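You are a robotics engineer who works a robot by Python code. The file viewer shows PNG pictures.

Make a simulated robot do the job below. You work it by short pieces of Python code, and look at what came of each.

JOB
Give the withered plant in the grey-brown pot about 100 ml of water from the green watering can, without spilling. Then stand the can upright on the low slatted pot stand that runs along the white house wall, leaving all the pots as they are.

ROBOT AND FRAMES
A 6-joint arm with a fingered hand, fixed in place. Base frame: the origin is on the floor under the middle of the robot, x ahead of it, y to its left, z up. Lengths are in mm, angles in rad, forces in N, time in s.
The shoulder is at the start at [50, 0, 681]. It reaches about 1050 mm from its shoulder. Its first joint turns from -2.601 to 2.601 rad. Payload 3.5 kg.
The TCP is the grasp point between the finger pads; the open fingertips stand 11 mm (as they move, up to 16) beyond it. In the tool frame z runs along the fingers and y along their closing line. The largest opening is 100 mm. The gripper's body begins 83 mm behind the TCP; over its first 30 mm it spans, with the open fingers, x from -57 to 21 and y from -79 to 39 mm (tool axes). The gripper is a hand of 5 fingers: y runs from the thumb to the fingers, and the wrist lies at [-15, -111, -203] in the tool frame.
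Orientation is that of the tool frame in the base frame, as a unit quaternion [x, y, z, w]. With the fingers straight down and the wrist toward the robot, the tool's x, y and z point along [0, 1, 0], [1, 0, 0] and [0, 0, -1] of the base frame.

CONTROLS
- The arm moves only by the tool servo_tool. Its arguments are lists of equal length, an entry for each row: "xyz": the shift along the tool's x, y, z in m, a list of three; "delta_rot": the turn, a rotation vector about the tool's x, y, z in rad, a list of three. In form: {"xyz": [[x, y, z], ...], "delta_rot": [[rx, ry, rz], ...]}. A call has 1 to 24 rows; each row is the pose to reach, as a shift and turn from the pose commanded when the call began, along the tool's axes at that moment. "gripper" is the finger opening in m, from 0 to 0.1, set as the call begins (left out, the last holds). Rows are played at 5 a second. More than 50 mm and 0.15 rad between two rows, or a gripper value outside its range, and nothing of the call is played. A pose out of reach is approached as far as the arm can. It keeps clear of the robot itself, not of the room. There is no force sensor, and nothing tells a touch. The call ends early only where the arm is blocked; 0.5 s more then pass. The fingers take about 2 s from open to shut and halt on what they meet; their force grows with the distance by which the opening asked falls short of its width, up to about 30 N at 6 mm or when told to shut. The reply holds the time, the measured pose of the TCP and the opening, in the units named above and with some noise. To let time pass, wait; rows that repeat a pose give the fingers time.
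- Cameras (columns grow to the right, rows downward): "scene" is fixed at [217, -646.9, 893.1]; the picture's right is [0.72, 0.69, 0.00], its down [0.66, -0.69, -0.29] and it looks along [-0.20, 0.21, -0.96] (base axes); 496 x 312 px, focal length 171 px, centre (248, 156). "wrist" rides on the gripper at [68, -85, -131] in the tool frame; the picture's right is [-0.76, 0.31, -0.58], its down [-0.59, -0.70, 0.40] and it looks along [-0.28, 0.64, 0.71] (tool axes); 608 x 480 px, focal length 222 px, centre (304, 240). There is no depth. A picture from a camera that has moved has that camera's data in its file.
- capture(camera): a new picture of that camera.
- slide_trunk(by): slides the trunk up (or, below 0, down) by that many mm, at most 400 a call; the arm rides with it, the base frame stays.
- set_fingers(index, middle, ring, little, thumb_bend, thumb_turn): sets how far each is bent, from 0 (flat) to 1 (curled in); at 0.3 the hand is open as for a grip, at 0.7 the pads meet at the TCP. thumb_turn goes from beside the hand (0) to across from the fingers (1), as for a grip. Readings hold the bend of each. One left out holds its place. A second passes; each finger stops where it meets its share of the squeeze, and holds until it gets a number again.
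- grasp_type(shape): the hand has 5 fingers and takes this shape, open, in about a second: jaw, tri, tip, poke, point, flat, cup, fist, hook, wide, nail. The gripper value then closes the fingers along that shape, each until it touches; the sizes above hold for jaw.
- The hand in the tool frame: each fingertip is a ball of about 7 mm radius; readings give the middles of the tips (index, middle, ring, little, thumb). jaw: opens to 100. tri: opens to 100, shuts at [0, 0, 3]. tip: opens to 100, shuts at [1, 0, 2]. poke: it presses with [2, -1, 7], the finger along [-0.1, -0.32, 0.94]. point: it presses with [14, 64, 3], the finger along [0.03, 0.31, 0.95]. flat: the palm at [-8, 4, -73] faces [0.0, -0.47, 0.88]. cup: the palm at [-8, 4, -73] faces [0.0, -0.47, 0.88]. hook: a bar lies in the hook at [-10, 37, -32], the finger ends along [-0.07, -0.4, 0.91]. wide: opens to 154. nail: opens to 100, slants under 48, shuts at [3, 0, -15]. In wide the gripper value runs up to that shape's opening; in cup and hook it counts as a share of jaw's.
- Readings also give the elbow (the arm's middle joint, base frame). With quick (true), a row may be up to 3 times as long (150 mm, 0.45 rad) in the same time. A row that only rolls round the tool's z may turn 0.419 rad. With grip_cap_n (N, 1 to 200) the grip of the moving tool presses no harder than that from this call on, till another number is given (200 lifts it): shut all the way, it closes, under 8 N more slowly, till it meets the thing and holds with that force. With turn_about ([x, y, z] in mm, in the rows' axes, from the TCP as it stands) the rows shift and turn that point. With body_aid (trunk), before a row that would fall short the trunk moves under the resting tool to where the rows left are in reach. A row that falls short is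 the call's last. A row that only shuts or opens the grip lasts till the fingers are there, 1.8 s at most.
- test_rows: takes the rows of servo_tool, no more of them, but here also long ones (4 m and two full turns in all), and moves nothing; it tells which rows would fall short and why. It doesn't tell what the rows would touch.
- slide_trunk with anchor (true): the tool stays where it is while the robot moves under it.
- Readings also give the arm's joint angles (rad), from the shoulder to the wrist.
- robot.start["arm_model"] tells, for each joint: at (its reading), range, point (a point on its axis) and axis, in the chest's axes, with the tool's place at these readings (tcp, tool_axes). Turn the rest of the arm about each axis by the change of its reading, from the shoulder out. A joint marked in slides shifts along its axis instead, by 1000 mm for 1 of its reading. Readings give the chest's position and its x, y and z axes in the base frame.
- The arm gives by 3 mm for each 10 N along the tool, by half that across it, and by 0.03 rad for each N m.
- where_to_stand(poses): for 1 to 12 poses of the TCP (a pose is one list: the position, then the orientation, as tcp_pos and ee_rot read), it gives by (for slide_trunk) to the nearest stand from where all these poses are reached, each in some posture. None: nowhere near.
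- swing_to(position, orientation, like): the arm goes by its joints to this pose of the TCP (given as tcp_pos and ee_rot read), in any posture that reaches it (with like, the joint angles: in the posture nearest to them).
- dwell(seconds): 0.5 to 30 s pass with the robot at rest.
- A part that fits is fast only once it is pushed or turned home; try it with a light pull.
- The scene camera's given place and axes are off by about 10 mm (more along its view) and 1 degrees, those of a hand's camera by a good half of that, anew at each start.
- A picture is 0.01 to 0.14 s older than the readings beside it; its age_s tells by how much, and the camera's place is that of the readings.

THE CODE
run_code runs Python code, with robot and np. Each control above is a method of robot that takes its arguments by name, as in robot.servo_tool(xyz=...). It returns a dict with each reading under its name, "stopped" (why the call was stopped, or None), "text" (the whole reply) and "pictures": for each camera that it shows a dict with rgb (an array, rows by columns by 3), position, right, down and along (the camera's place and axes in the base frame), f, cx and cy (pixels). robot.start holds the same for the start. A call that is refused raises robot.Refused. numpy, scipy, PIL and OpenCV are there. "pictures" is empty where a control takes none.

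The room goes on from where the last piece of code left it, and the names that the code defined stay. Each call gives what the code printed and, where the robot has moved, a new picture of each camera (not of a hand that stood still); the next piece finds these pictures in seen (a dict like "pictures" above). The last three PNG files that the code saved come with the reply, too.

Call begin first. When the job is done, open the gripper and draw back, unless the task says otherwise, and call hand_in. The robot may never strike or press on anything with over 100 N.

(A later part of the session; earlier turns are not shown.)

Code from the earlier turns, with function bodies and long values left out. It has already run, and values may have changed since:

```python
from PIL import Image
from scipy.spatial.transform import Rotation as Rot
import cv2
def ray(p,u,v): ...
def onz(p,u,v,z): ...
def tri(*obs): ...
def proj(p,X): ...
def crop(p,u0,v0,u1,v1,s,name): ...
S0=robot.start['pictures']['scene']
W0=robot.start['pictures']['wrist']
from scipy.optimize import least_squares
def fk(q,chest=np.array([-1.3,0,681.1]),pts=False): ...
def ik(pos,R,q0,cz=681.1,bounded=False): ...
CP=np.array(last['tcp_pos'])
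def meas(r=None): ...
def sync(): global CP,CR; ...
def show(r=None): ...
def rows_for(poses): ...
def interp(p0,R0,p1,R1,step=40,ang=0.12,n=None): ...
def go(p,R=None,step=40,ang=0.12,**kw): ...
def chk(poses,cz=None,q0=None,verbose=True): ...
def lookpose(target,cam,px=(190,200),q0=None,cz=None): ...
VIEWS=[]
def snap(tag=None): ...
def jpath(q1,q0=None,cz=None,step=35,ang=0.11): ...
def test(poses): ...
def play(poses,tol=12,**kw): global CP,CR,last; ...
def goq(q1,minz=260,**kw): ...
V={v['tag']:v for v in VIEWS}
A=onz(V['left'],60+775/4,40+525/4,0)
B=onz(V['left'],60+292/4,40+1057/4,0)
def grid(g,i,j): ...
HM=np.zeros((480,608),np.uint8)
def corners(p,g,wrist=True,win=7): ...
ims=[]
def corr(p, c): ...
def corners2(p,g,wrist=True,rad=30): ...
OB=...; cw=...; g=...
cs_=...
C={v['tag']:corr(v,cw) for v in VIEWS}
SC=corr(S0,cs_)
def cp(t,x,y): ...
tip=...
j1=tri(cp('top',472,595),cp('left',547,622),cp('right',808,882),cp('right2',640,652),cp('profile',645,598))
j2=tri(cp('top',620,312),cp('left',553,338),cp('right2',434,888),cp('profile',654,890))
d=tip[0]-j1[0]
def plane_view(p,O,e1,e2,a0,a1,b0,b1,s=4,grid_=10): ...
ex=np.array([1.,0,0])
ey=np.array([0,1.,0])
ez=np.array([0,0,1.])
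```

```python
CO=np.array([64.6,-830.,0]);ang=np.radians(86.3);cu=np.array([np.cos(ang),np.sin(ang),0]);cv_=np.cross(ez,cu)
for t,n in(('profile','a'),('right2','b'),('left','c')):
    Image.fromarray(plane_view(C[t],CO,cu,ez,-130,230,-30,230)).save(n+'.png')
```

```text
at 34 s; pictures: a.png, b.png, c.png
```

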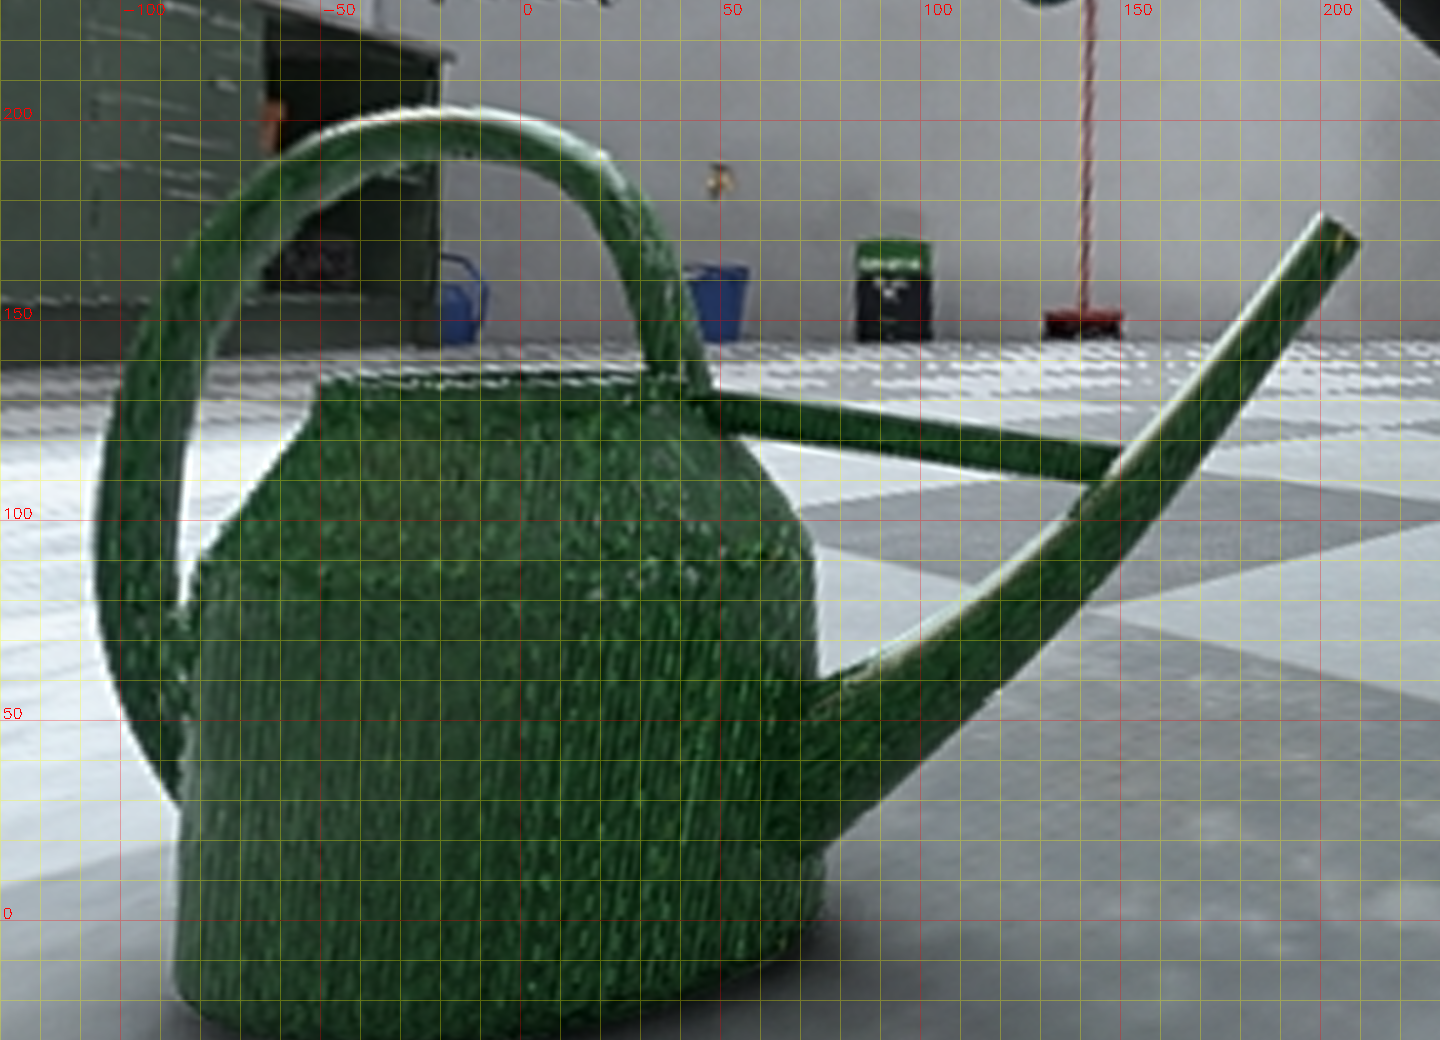

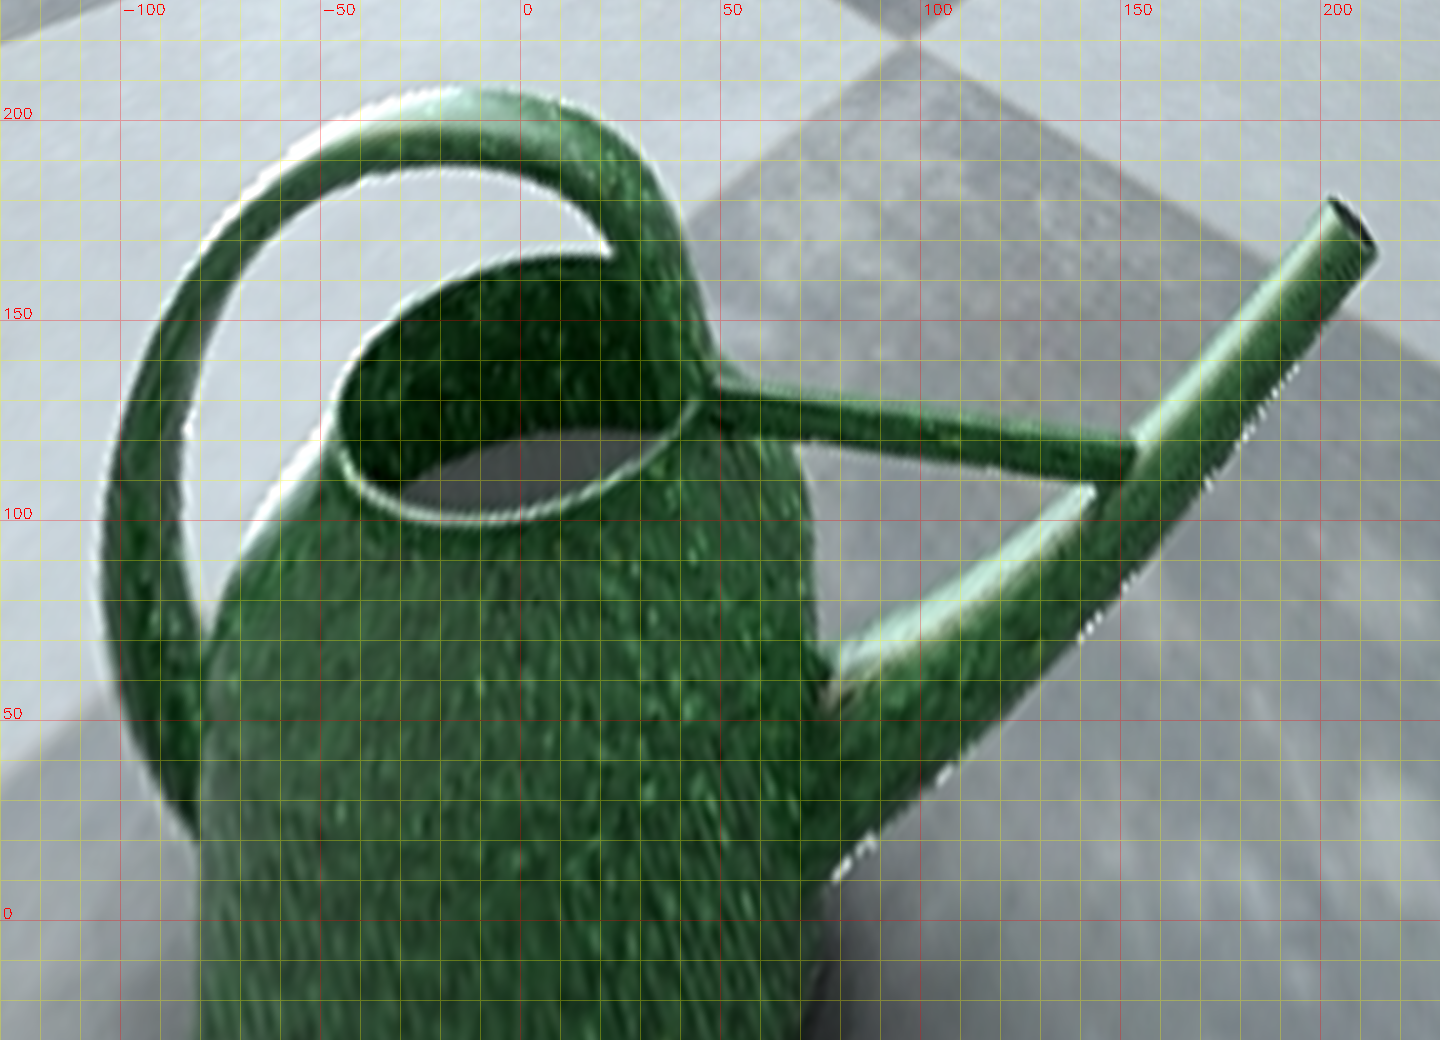

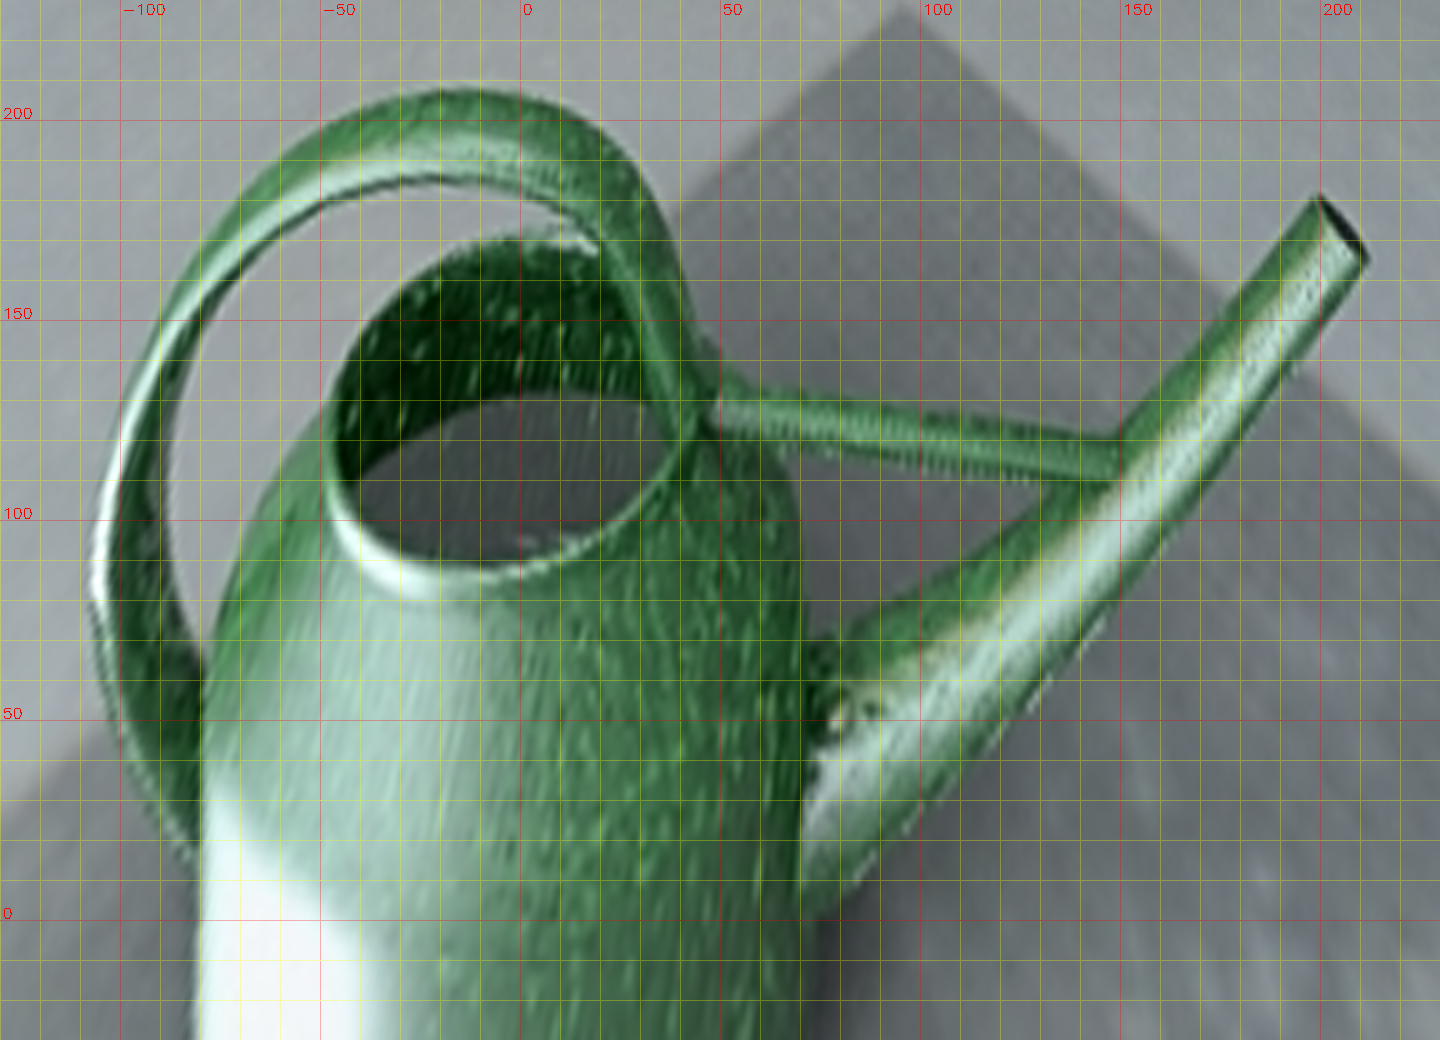

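```python
def ell(a,b,z,u0=0,w0=0,n=120):
    t=np.linspace(0,2*np.pi,n,endpoint=False); return np.c_[u0+a*np.cos(t),w0+b*np.sin(t),np.full(n,z)]
def canW(P): return CO+P[...,0:1]*cu+P[...,1:2]*cv_+P[...,2:3]*ez
from scipy.spatial import ConvexHull
from scipy.ndimage import map_coordinates
def body_pts(x):
    a0,b0,a1,b1,h1,a2,b2,h2,u0,w0=x
    return np.vstack([ell(a0-3,b0-3,0,u0,w0),ell(a0,b0,4,u0,w0),ell(a1,b1,h1,u0,w0),ell(a2,b2,h2,u0,w0)])
xb=np.array([76,53,71,49.5,92,46,32,130,-1,0.])
def green(p):
    r=p['rgb'].astype(float);return (r[...,1]-0.5*(r[...,0]+r[...,2]))/(r.mean(2)+10)
def sdist(P2,q):
    h=ConvexHull(P2);return (q@h.equations[:,:2].T+h.equations[:,2]).max(1)
tags=['can1','top','left','right','right2','profile','high']
for it in range(3):
    E={}
    for t in tags:
        p=C[t];P2=proj(p,canW(body_pts(xb)));h=ConvexHull(P2);G=green(p);L=p['rgb'].astype(float).mean(2)
        vs=P2[h.vertices];seg=np.r_[vs,vs[:1]];d=np.r_[0,np.cumsum(np.linalg.norm(np.diff(seg,axis=0),axis=1))];ss=np.arange(0,d[-1],2.)
        q=np.c_[np.interp(ss,d,seg[:,0]),np.interp(ss,d,seg[:,1])]
        nrm=h.equations[(q@h.equations[:,:2].T+h.equations[:,2]).argmax(1),:2];pts=[]
        k=np.arange(-5,5.01,0.25)
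        for a,n in zip(q,nrm):
            u=a+k[:,None]*n-0.5; gg=map_coordinates(G,[u[:,1],u[:,0]],order=1);ll=map_coordinates(L,[u[:,1],u[:,0]],order=1)
            if gg[:4].mean()>0.15 and gg[-6:].max()<0.06 and abs(ll[-4:].mean()-ll[:4].mean())>25:
                dl=np.gradient(ll)*np.sign(ll[-4:].mean()-ll[:4].mean());j=dl.argmax()
                if 3<j<len(k)-4: w=np.maximum(dl[j-3:j+4],0);pts.append(a+n*(k[j-3:j+4]@w/w.sum()))
        E[t]=np.array(pts)
    s=least_squares(lambda x:np.concatenate([sdist(proj(C[t],canW(body_pts(x))),E[t]) for t in tags if len(E[t])]),xb,loss='soft_l1',f_scale=0.5,diff_step=None);xb=s.x
    print(xb,np.median(abs(s.fun)),[len(E[t]) for t in tags])
def draw(p,curves,box,s=6):
    im=np.array(Image.fromarray(p['rgb']).crop(box).resize(((box[2]-box[0])*s,(box[3]-box[1])*s),Image.LANCZOS))
    for P,col in curves:
        for u in (proj(p,P)-box[:2])*s: cv2.circle(im,(int(u[0]),int(u[1])),1,col,-1)
    return im
def ab(z,x=None):
    a0,b0,a1,b1,h1,a2,b2,h2,u0,w0=xb if x is None else x
    return np.interp(z,[4,h1,h2],[a0,a1,a2]),np.interp(z,[4,h1,h2],[b0,b1,b2])
cur=[(canW(body_pts(xb)),(255,0,0))]
for z,col in((70,(0,255,255)),(80,(255,255,0)),(90,(255,0,255))):
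    a,b=ab(z);cur.append((canW(ell(a-2,b-2,z,xb[8],xb[9])),col))
Image.fromarray(np.hstack([draw(C['left'],cur,(100,160,240,300)),draw(C['right2'],cur,(140,100,280,240))])).save('a.png')
Image.fromarray(np.hstack([draw(C['top'],cur,(90,150,230,290)),draw(C['can1'],cur,(125,160,265,300))])).save('b.png')
```

```text
[ 73.485  51.947  71.195  48.745  88.695  43.783  31.218 136.118   0.168   0.358] 0.5491082629080779 [46, 58, 41, 40, 81, 81, 56]
[ 73.86   50.866  70.871  48.619  89.248  44.228  31.967 135.721   0.369   0.257] 0.4856145911336185 [48, 53, 41, 32, 76, 96, 52]
[ 73.902  50.89   70.723  48.877  89.222  44.362  32.092 135.555   0.363   0.277] 0.4937937989808461 [48, 52, 42, 35, 74, 101, 53]
at 34 s; pictures: a.png, b.png
```

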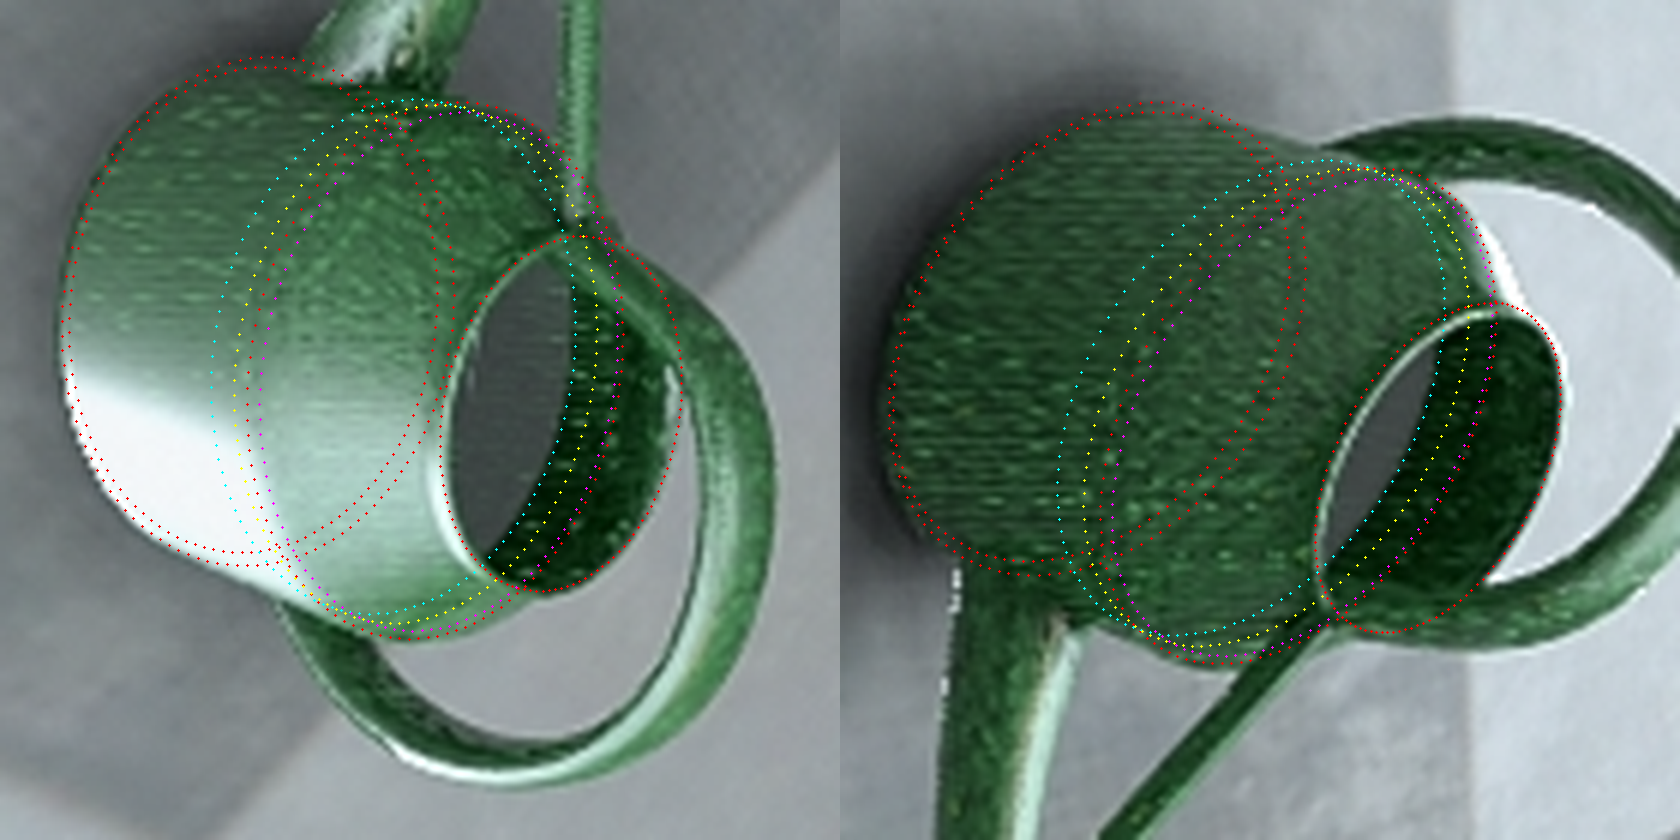

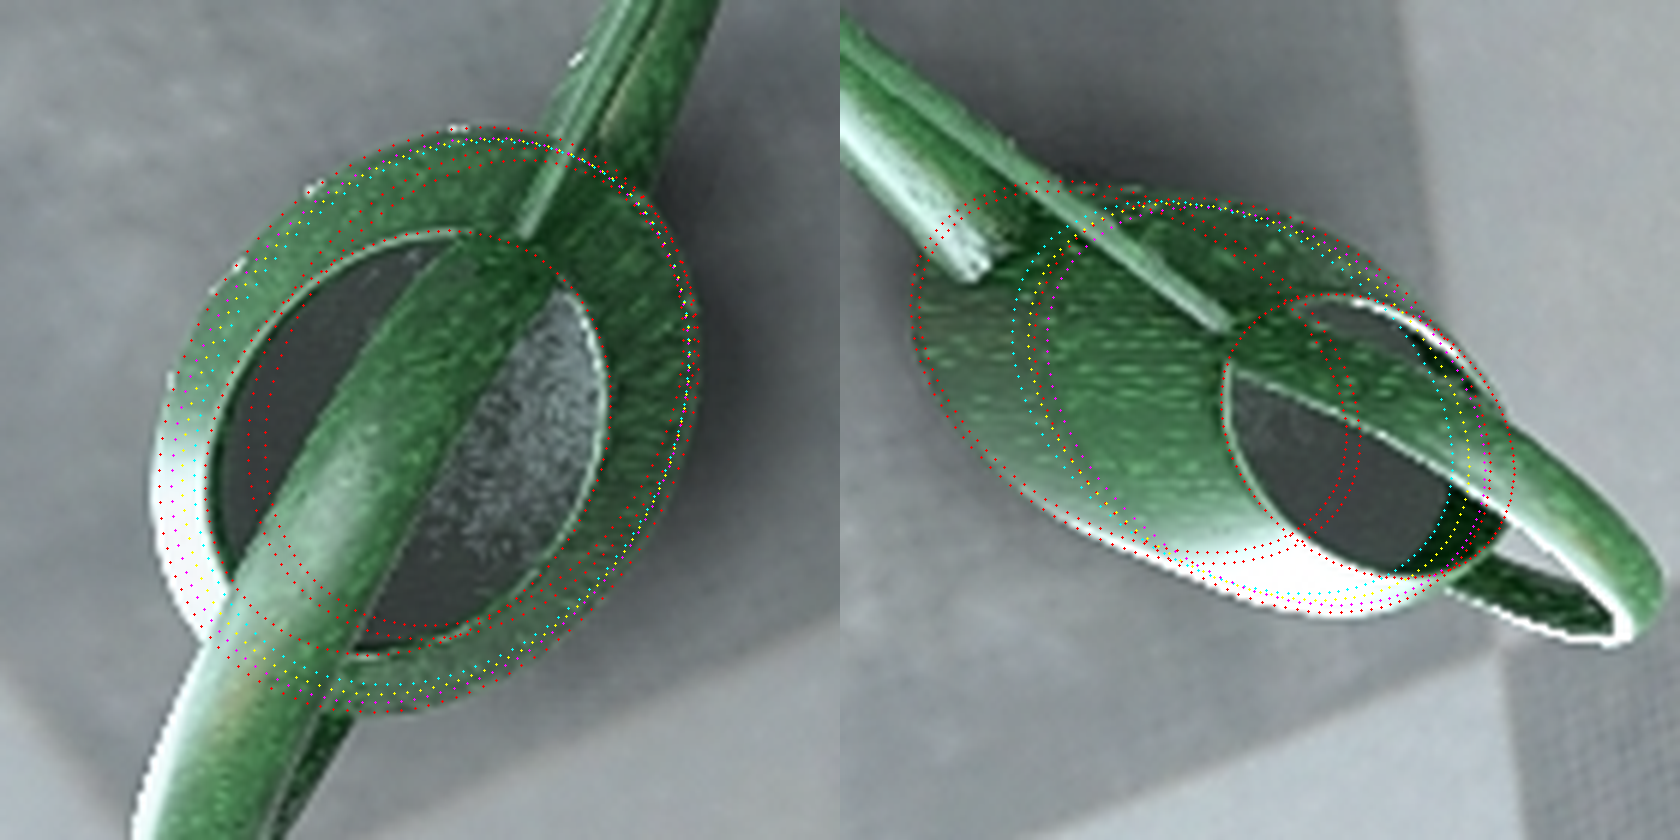

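```python
def h2(t,x,y): return (C[t],x/2,y/2)
print('deco ends',tri(h2('stand1',525,455),h2('stand2',540,422)))
print('tube corner',tri(h2('stand1',168,245),h2('stand2',143,128)),tri(h2('stand1',345,365),h2('stand2',348,320)))
# pot rims: fit circles to picked outline points
def fitcirc(obs,x0):
    def f(x):
        r=[]
        for p,u,v in obs:
            t=np.linspace(0,2*np.pi,720);P=np.c_[x[0]+x[3]*np.cos(t),x[1]+x[3]*np.sin(t),np.full(720,x[2])]
            r.append(sdist(proj(p,P),np.array([[u,v]]))[0])
        return r
    s=least_squares(f,x0,diff_step=1e-3);return s.x,np.round(s.fun,1)
print('grey',fitcirc([h2('stand2',229,437),h2('stand2',335,336),h2('stand2',443,432),h2('stand2',340,533),h2('stand2',260,368),h2('stand1',230,480),h2('stand1',310,374),h2('stand1',368,450),h2('stand1',290,556),h2('stand1',255,400)],[690,-470,250,80]))
print('yellow',fitcirc([h2('stand2',541,178),h2('stand2',640,281),h2('stand2',728,185),h2('stand2',568,250),h2('stand1',663,140),h2('stand1',550,277),h2('stand1',468,220),h2('stand1',600,62)],[690,-800,250,80]))
for t,n in(('stand2','a'),('stand1','b')):
    Image.fromarray(plane_view(C[t],np.array([0,0,150.]),ey,-ex,-950,0,-900,-540,s=2)).save(n+'.png')
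```

```text
deco ends (array([ 594.512, -581.653,  130.109]), [3.0, 3.0])
tube corner (array([ 861.251, -522.918,  294.746]), [4.6, 4.6]) (array([ 762.683, -521.823,  190.225]), [0.6, 0.6])
grey (array([ 677.789, -465.117,  247.911,   72.694]), array([ 1.3,  0.1,  0.6, -0.8, -1. , -0.2, -0. , -0.2,  0.1, -0.1]))
yellow (array([ 671.482, -763.228,  243.638,   75.242]), array([-0.7, -0.4, -0.4,  0.5, -0.8,  1.2, -0.6,  1.1]))
at 34 s; pictures: a.png, b.png
```

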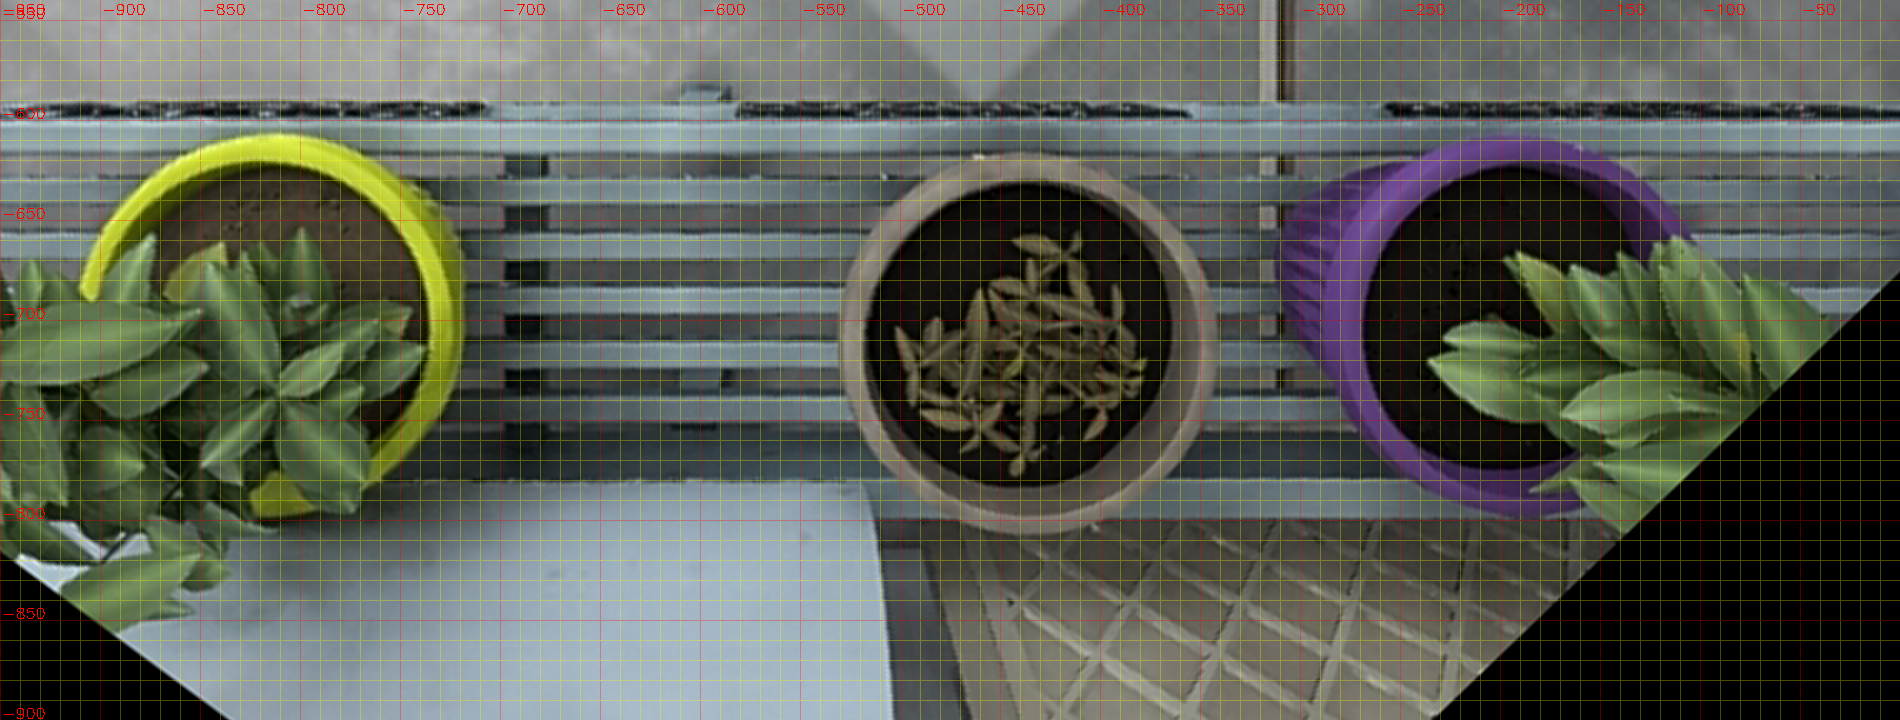

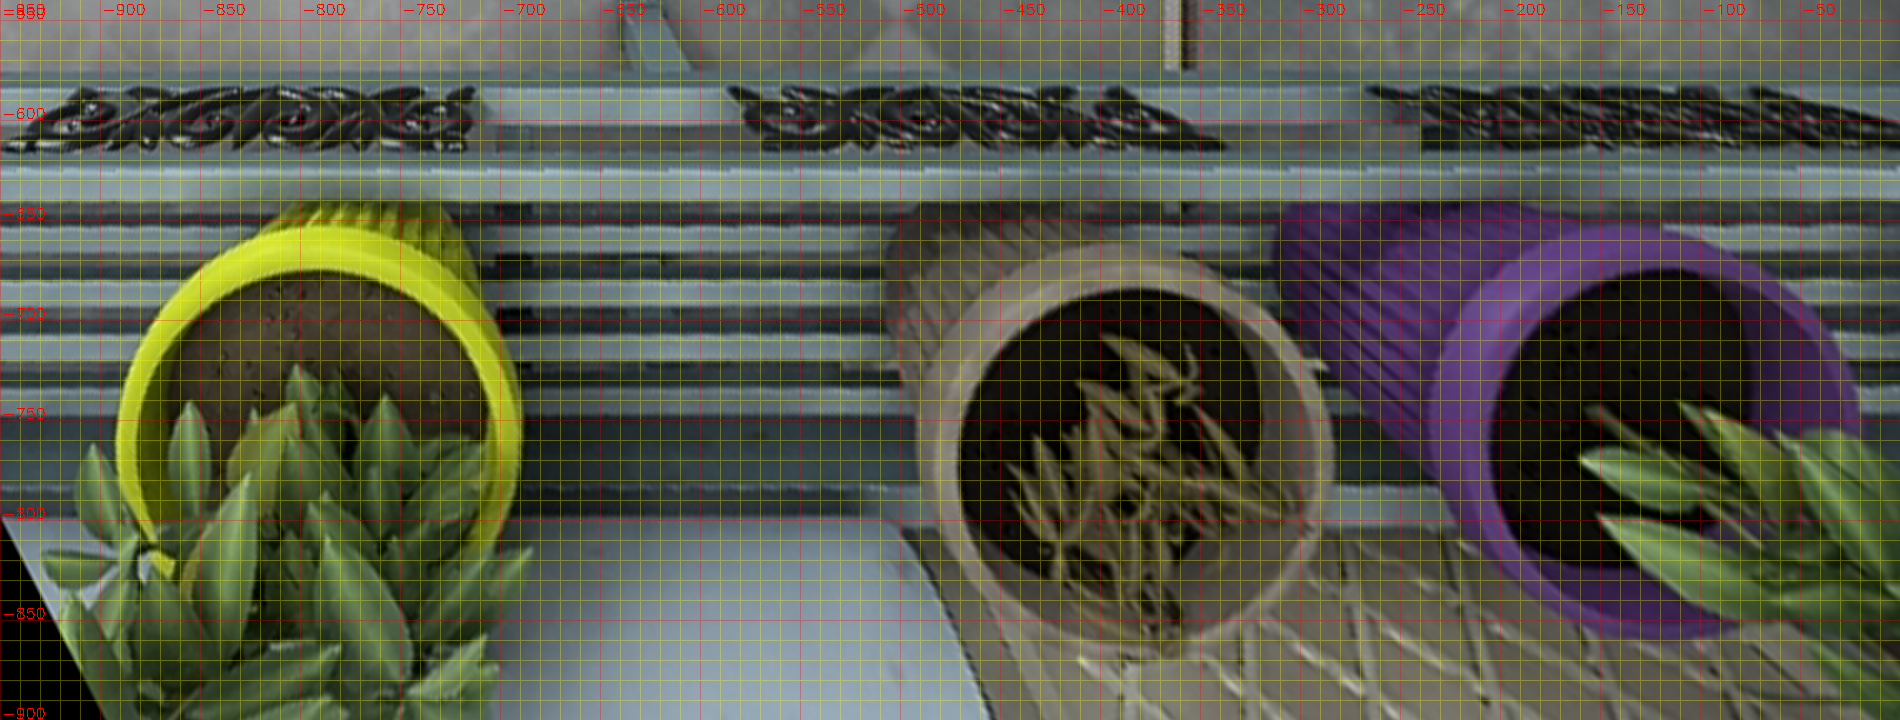

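```python
Image.fromarray(plane_view(SC,np.array([0,0,144.]),ey,-ex,-900,700,-1000,-300,s=1.1,grid_=20)).save('a.png')
Image.fromarray(plane_view(C['stand2'],np.array([0,0,144.]),ey,-ex,-1500,200,-1000,-400,s=1.1,grid_=20)).save('b.png')
print(onz(SC,1365/3,332/3,200),onz(SC,1350/3,480/3,250),onz(SC,1270/3,185/3,250))
```

```text
[607.683 320.907 200.   ] [658.27   25.764 250.   ] [357.179 402.192 250.   ]
at 34 s; pictures: a.png, b.png
```

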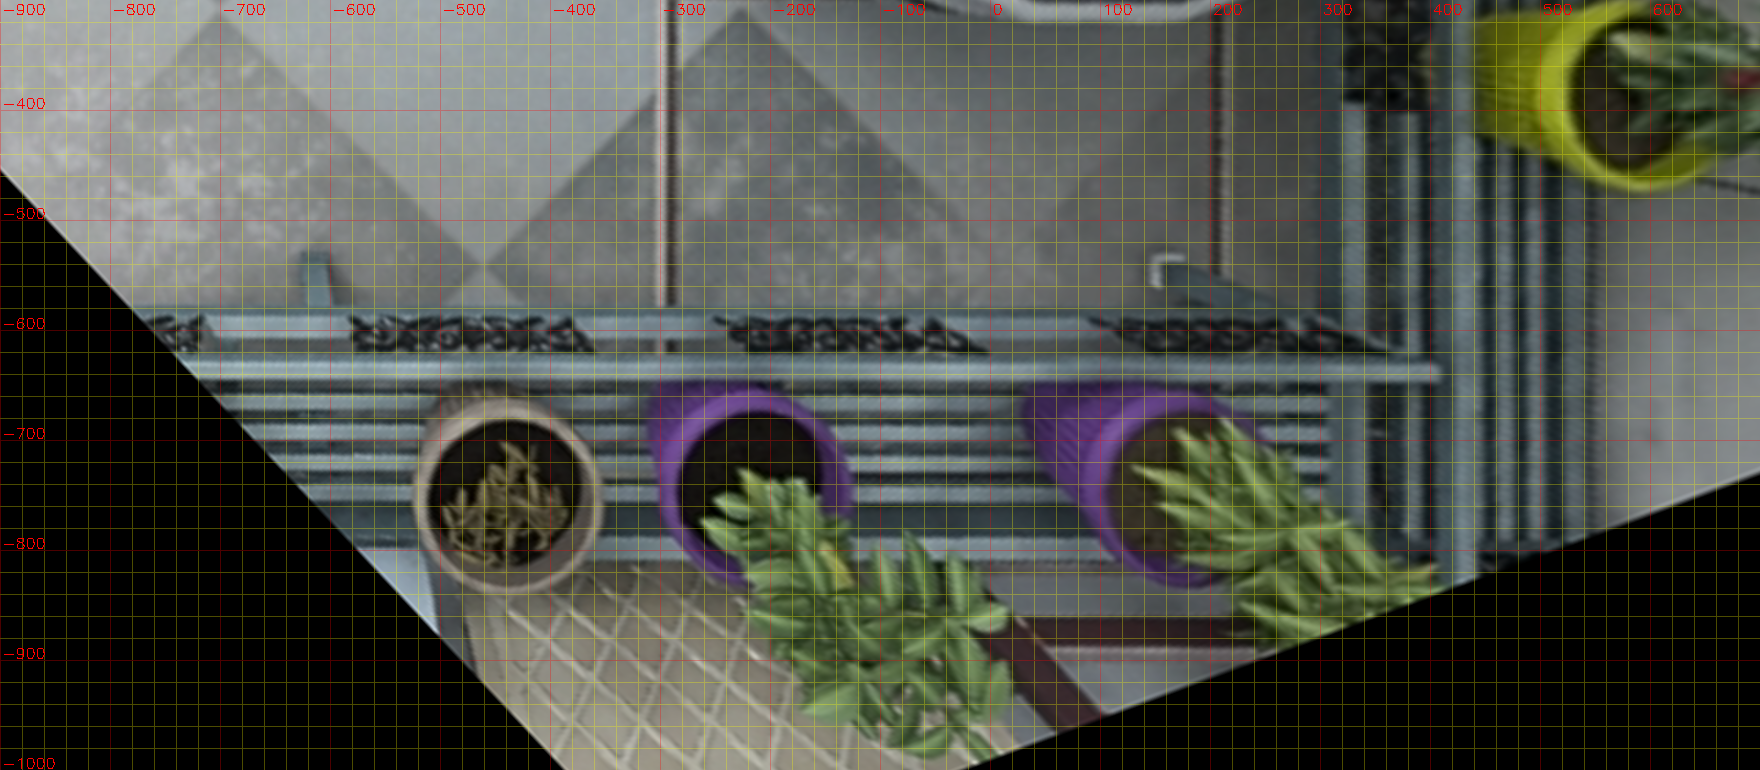

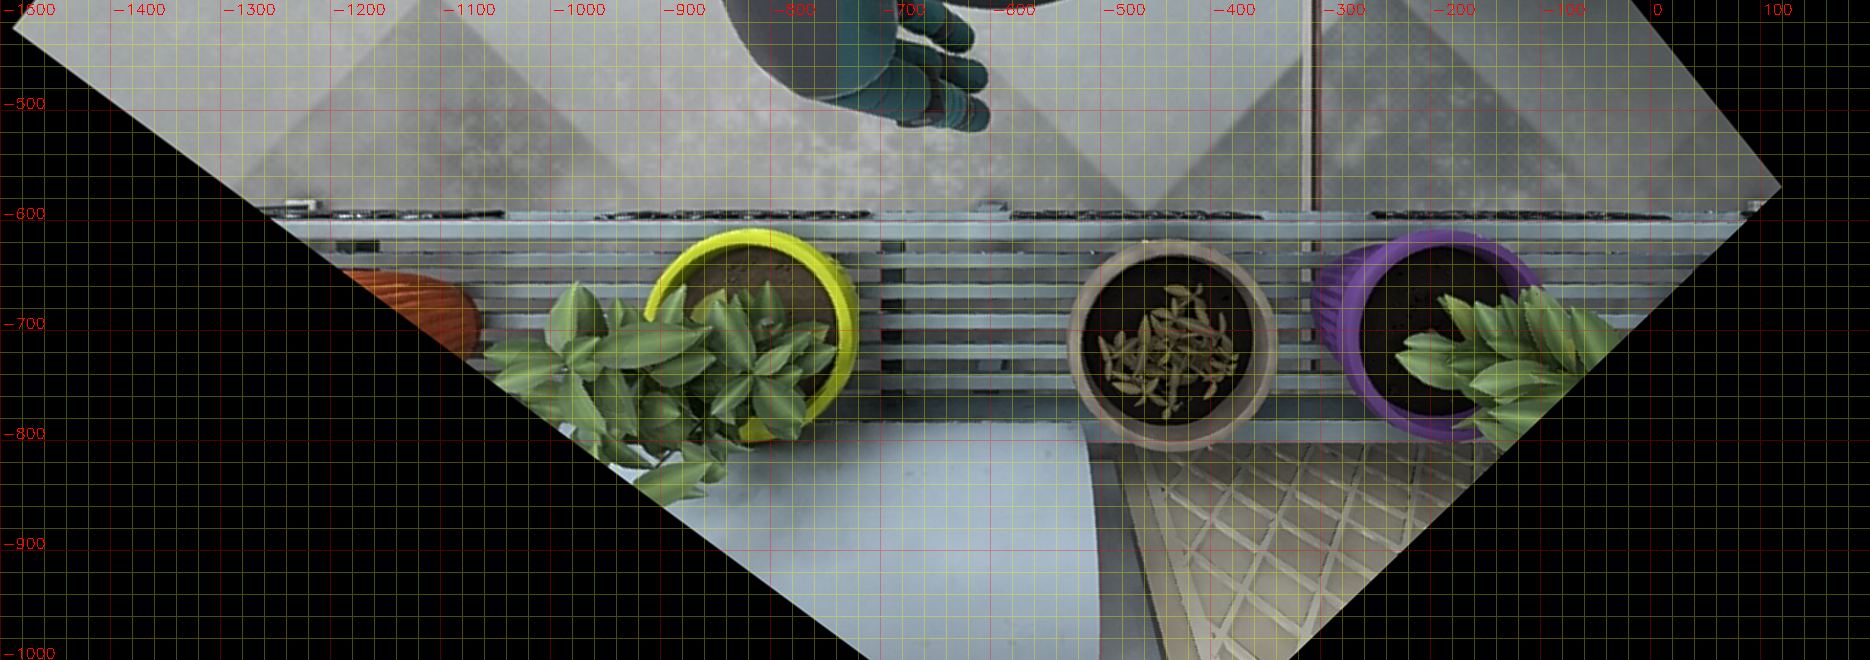

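```python
go(CP+np.array([-60,40,60.]))
for cam,t in [((520,-100,640),(700,-100,200)),((400,-120,420),(720,-100,260)),((500,180,620),(700,130,200))]:
  o=lookpose(t,cam,px=(230,170),q0=np.array([0.2,1.5,0,0.05,0.3,-1.3,0.4])); print(cam)
  for x in o[:7]: print(round(x[0],2),x[1],x[3],x[1]+x[2]@[-15,-111,-203])
```

```text
t 35.0 stop None tcp [457.0, -511.7, 495.5] [0.932, 0.104, 0.05, -0.344] open 99.9 q [0.998, 1.585, 0.0, 0.188, 0.169, -1.562, 0.407] chest z 707.9
(520, -100, 640)
1.3 [ 536.996 -185.335  493.579] [ 0.364  1.605  0.     0.014 -0.032 -1.329 -0.223] [ 511.654 -175.192  723.818]
1.56 [ 558.69  -192.705  502.454] [ 0.336  1.618  0.     0.027 -0.06  -1.297 -0.447] [ 528.909 -166.415  730.877]
1.82 [ 581.411 -193.757  511.749] [ 0.302  1.628  0.     0.037 -0.08  -1.262 -0.667] [ 543.474 -153.112  736.835]
2.08 [ 603.609 -188.42   520.83 ] [ 0.265  1.636  0.     0.043 -0.092 -1.223 -0.887] [ 554.355 -136.19   741.287]
2.34 [ 623.773 -177.057  529.079] [ 0.226  1.641  0.     0.045 -0.095 -1.184 -1.108] [ 560.812 -116.801  743.928]
2.6 [ 640.527 -160.443  535.933] [ 0.187  1.643  0.     0.043 -0.089 -1.146 -1.333] [562.405 -96.268 744.58 ]
2.87 [ 652.731 -139.709  540.925] [ 0.15   1.641  0.     0.036 -0.073 -1.11  -1.564] [559.024 -75.988 743.197]
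(400, -120, 420)
(500, 180, 620)
2.12 [589.502  78.503 516.57 ] [-0.314  1.61   0.     0.023 -0.434 -1.3   -0.285] [528.76  155.928 726.501]
2.38 [609.241  90.796 524.506] [-0.346  1.61   0.     0.036 -0.461 -1.268 -0.508] [535.143 175.507 727.209]
2.59 [640.741 200.961 526.391] [-0.524  1.557  0.     0.038 -0.455 -1.081 -1.632] [498.478 259.972 699.694]
2.64 [625.67  108.134 530.266] [-0.382  1.607  0.     0.045 -0.479 -1.232 -0.728] [536.779 195.981 725.551]
2.86 [645.472 177.387 531.451] [-0.492  1.574  0.     0.046 -0.476 -1.116 -1.398] [513.73  249.078 708.254]
2.91 [637.671 129.336 533.456] [-0.419  1.599  0.     0.049 -0.488 -1.193 -0.948] [533.556 215.953 721.638]
3.12 [644.425 152.957 533.86 ] [-0.456  1.588  0.     0.05  -0.487 -1.154 -1.171] [525.695 234.064 715.739]
at 35 s; pictures: scene, wrist
```

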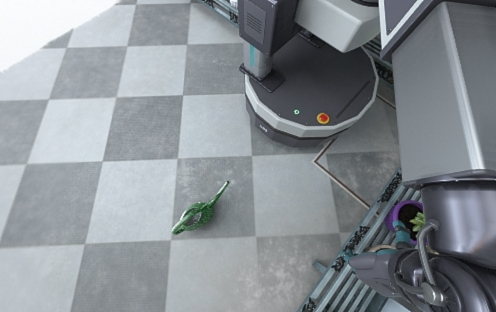

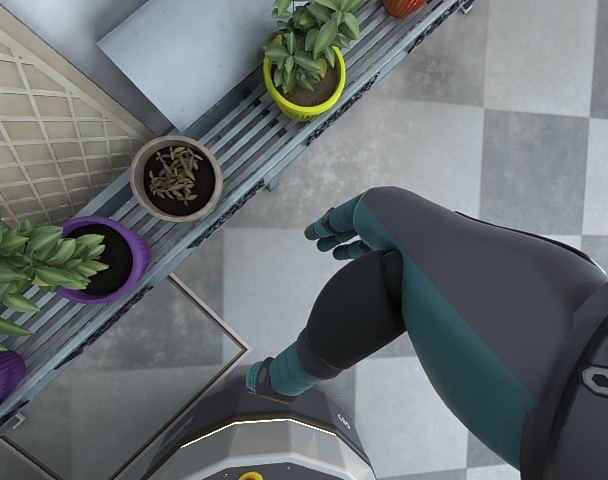

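```python
snap('stand3')
for k,q in enumerate([[0.45,1.62,0,0.01,0.0,-1.5,0.2],[0.12,1.62,0,0.01,0.0,-1.45,0.3],[-0.25,1.62,0,0.01,0.0,-1.45,0.3]]):
    print(fk(q,np.array([0,0,708]))[0])
    if not goq(q,minz=470): break
    last=robot.dwell(seconds=0.5); p=snap('gap%d'%k); crop(p,0,0,608,480,2,'abc'[k]+'.png')
```

```text
[ 499.182 -192.395  500.522]
t 37.6 stop None tcp [499.0, -194.2, 502.5] [0.863, 0.431, -0.106, -0.24] open 99.9 q [0.45, 1.623, 0.0, 0.012, 0.0, -1.504, 0.202] chest z 707.2
[551.485 -35.59  500.869]
t 39.6 stop None tcp [550.9, -33.5, 501.9] [0.81, 0.534, -0.111, -0.216] open 99.9 q [0.115, 1.621, 0.0, 0.012, 0.0, -1.456, 0.307] chest z 707.2
[530.613 147.814 500.786]
t 42.5 stop None tcp [531.8, 150.9, 502.1] [0.699, 0.673, -0.149, -0.193] open 99.9 q [-0.251, 1.62, 0.0, 0.014, 0.002, -1.454, 0.305] chest z 708.6
at 43 s; pictures: scene, wrist, a.png, b.png, c.png
```

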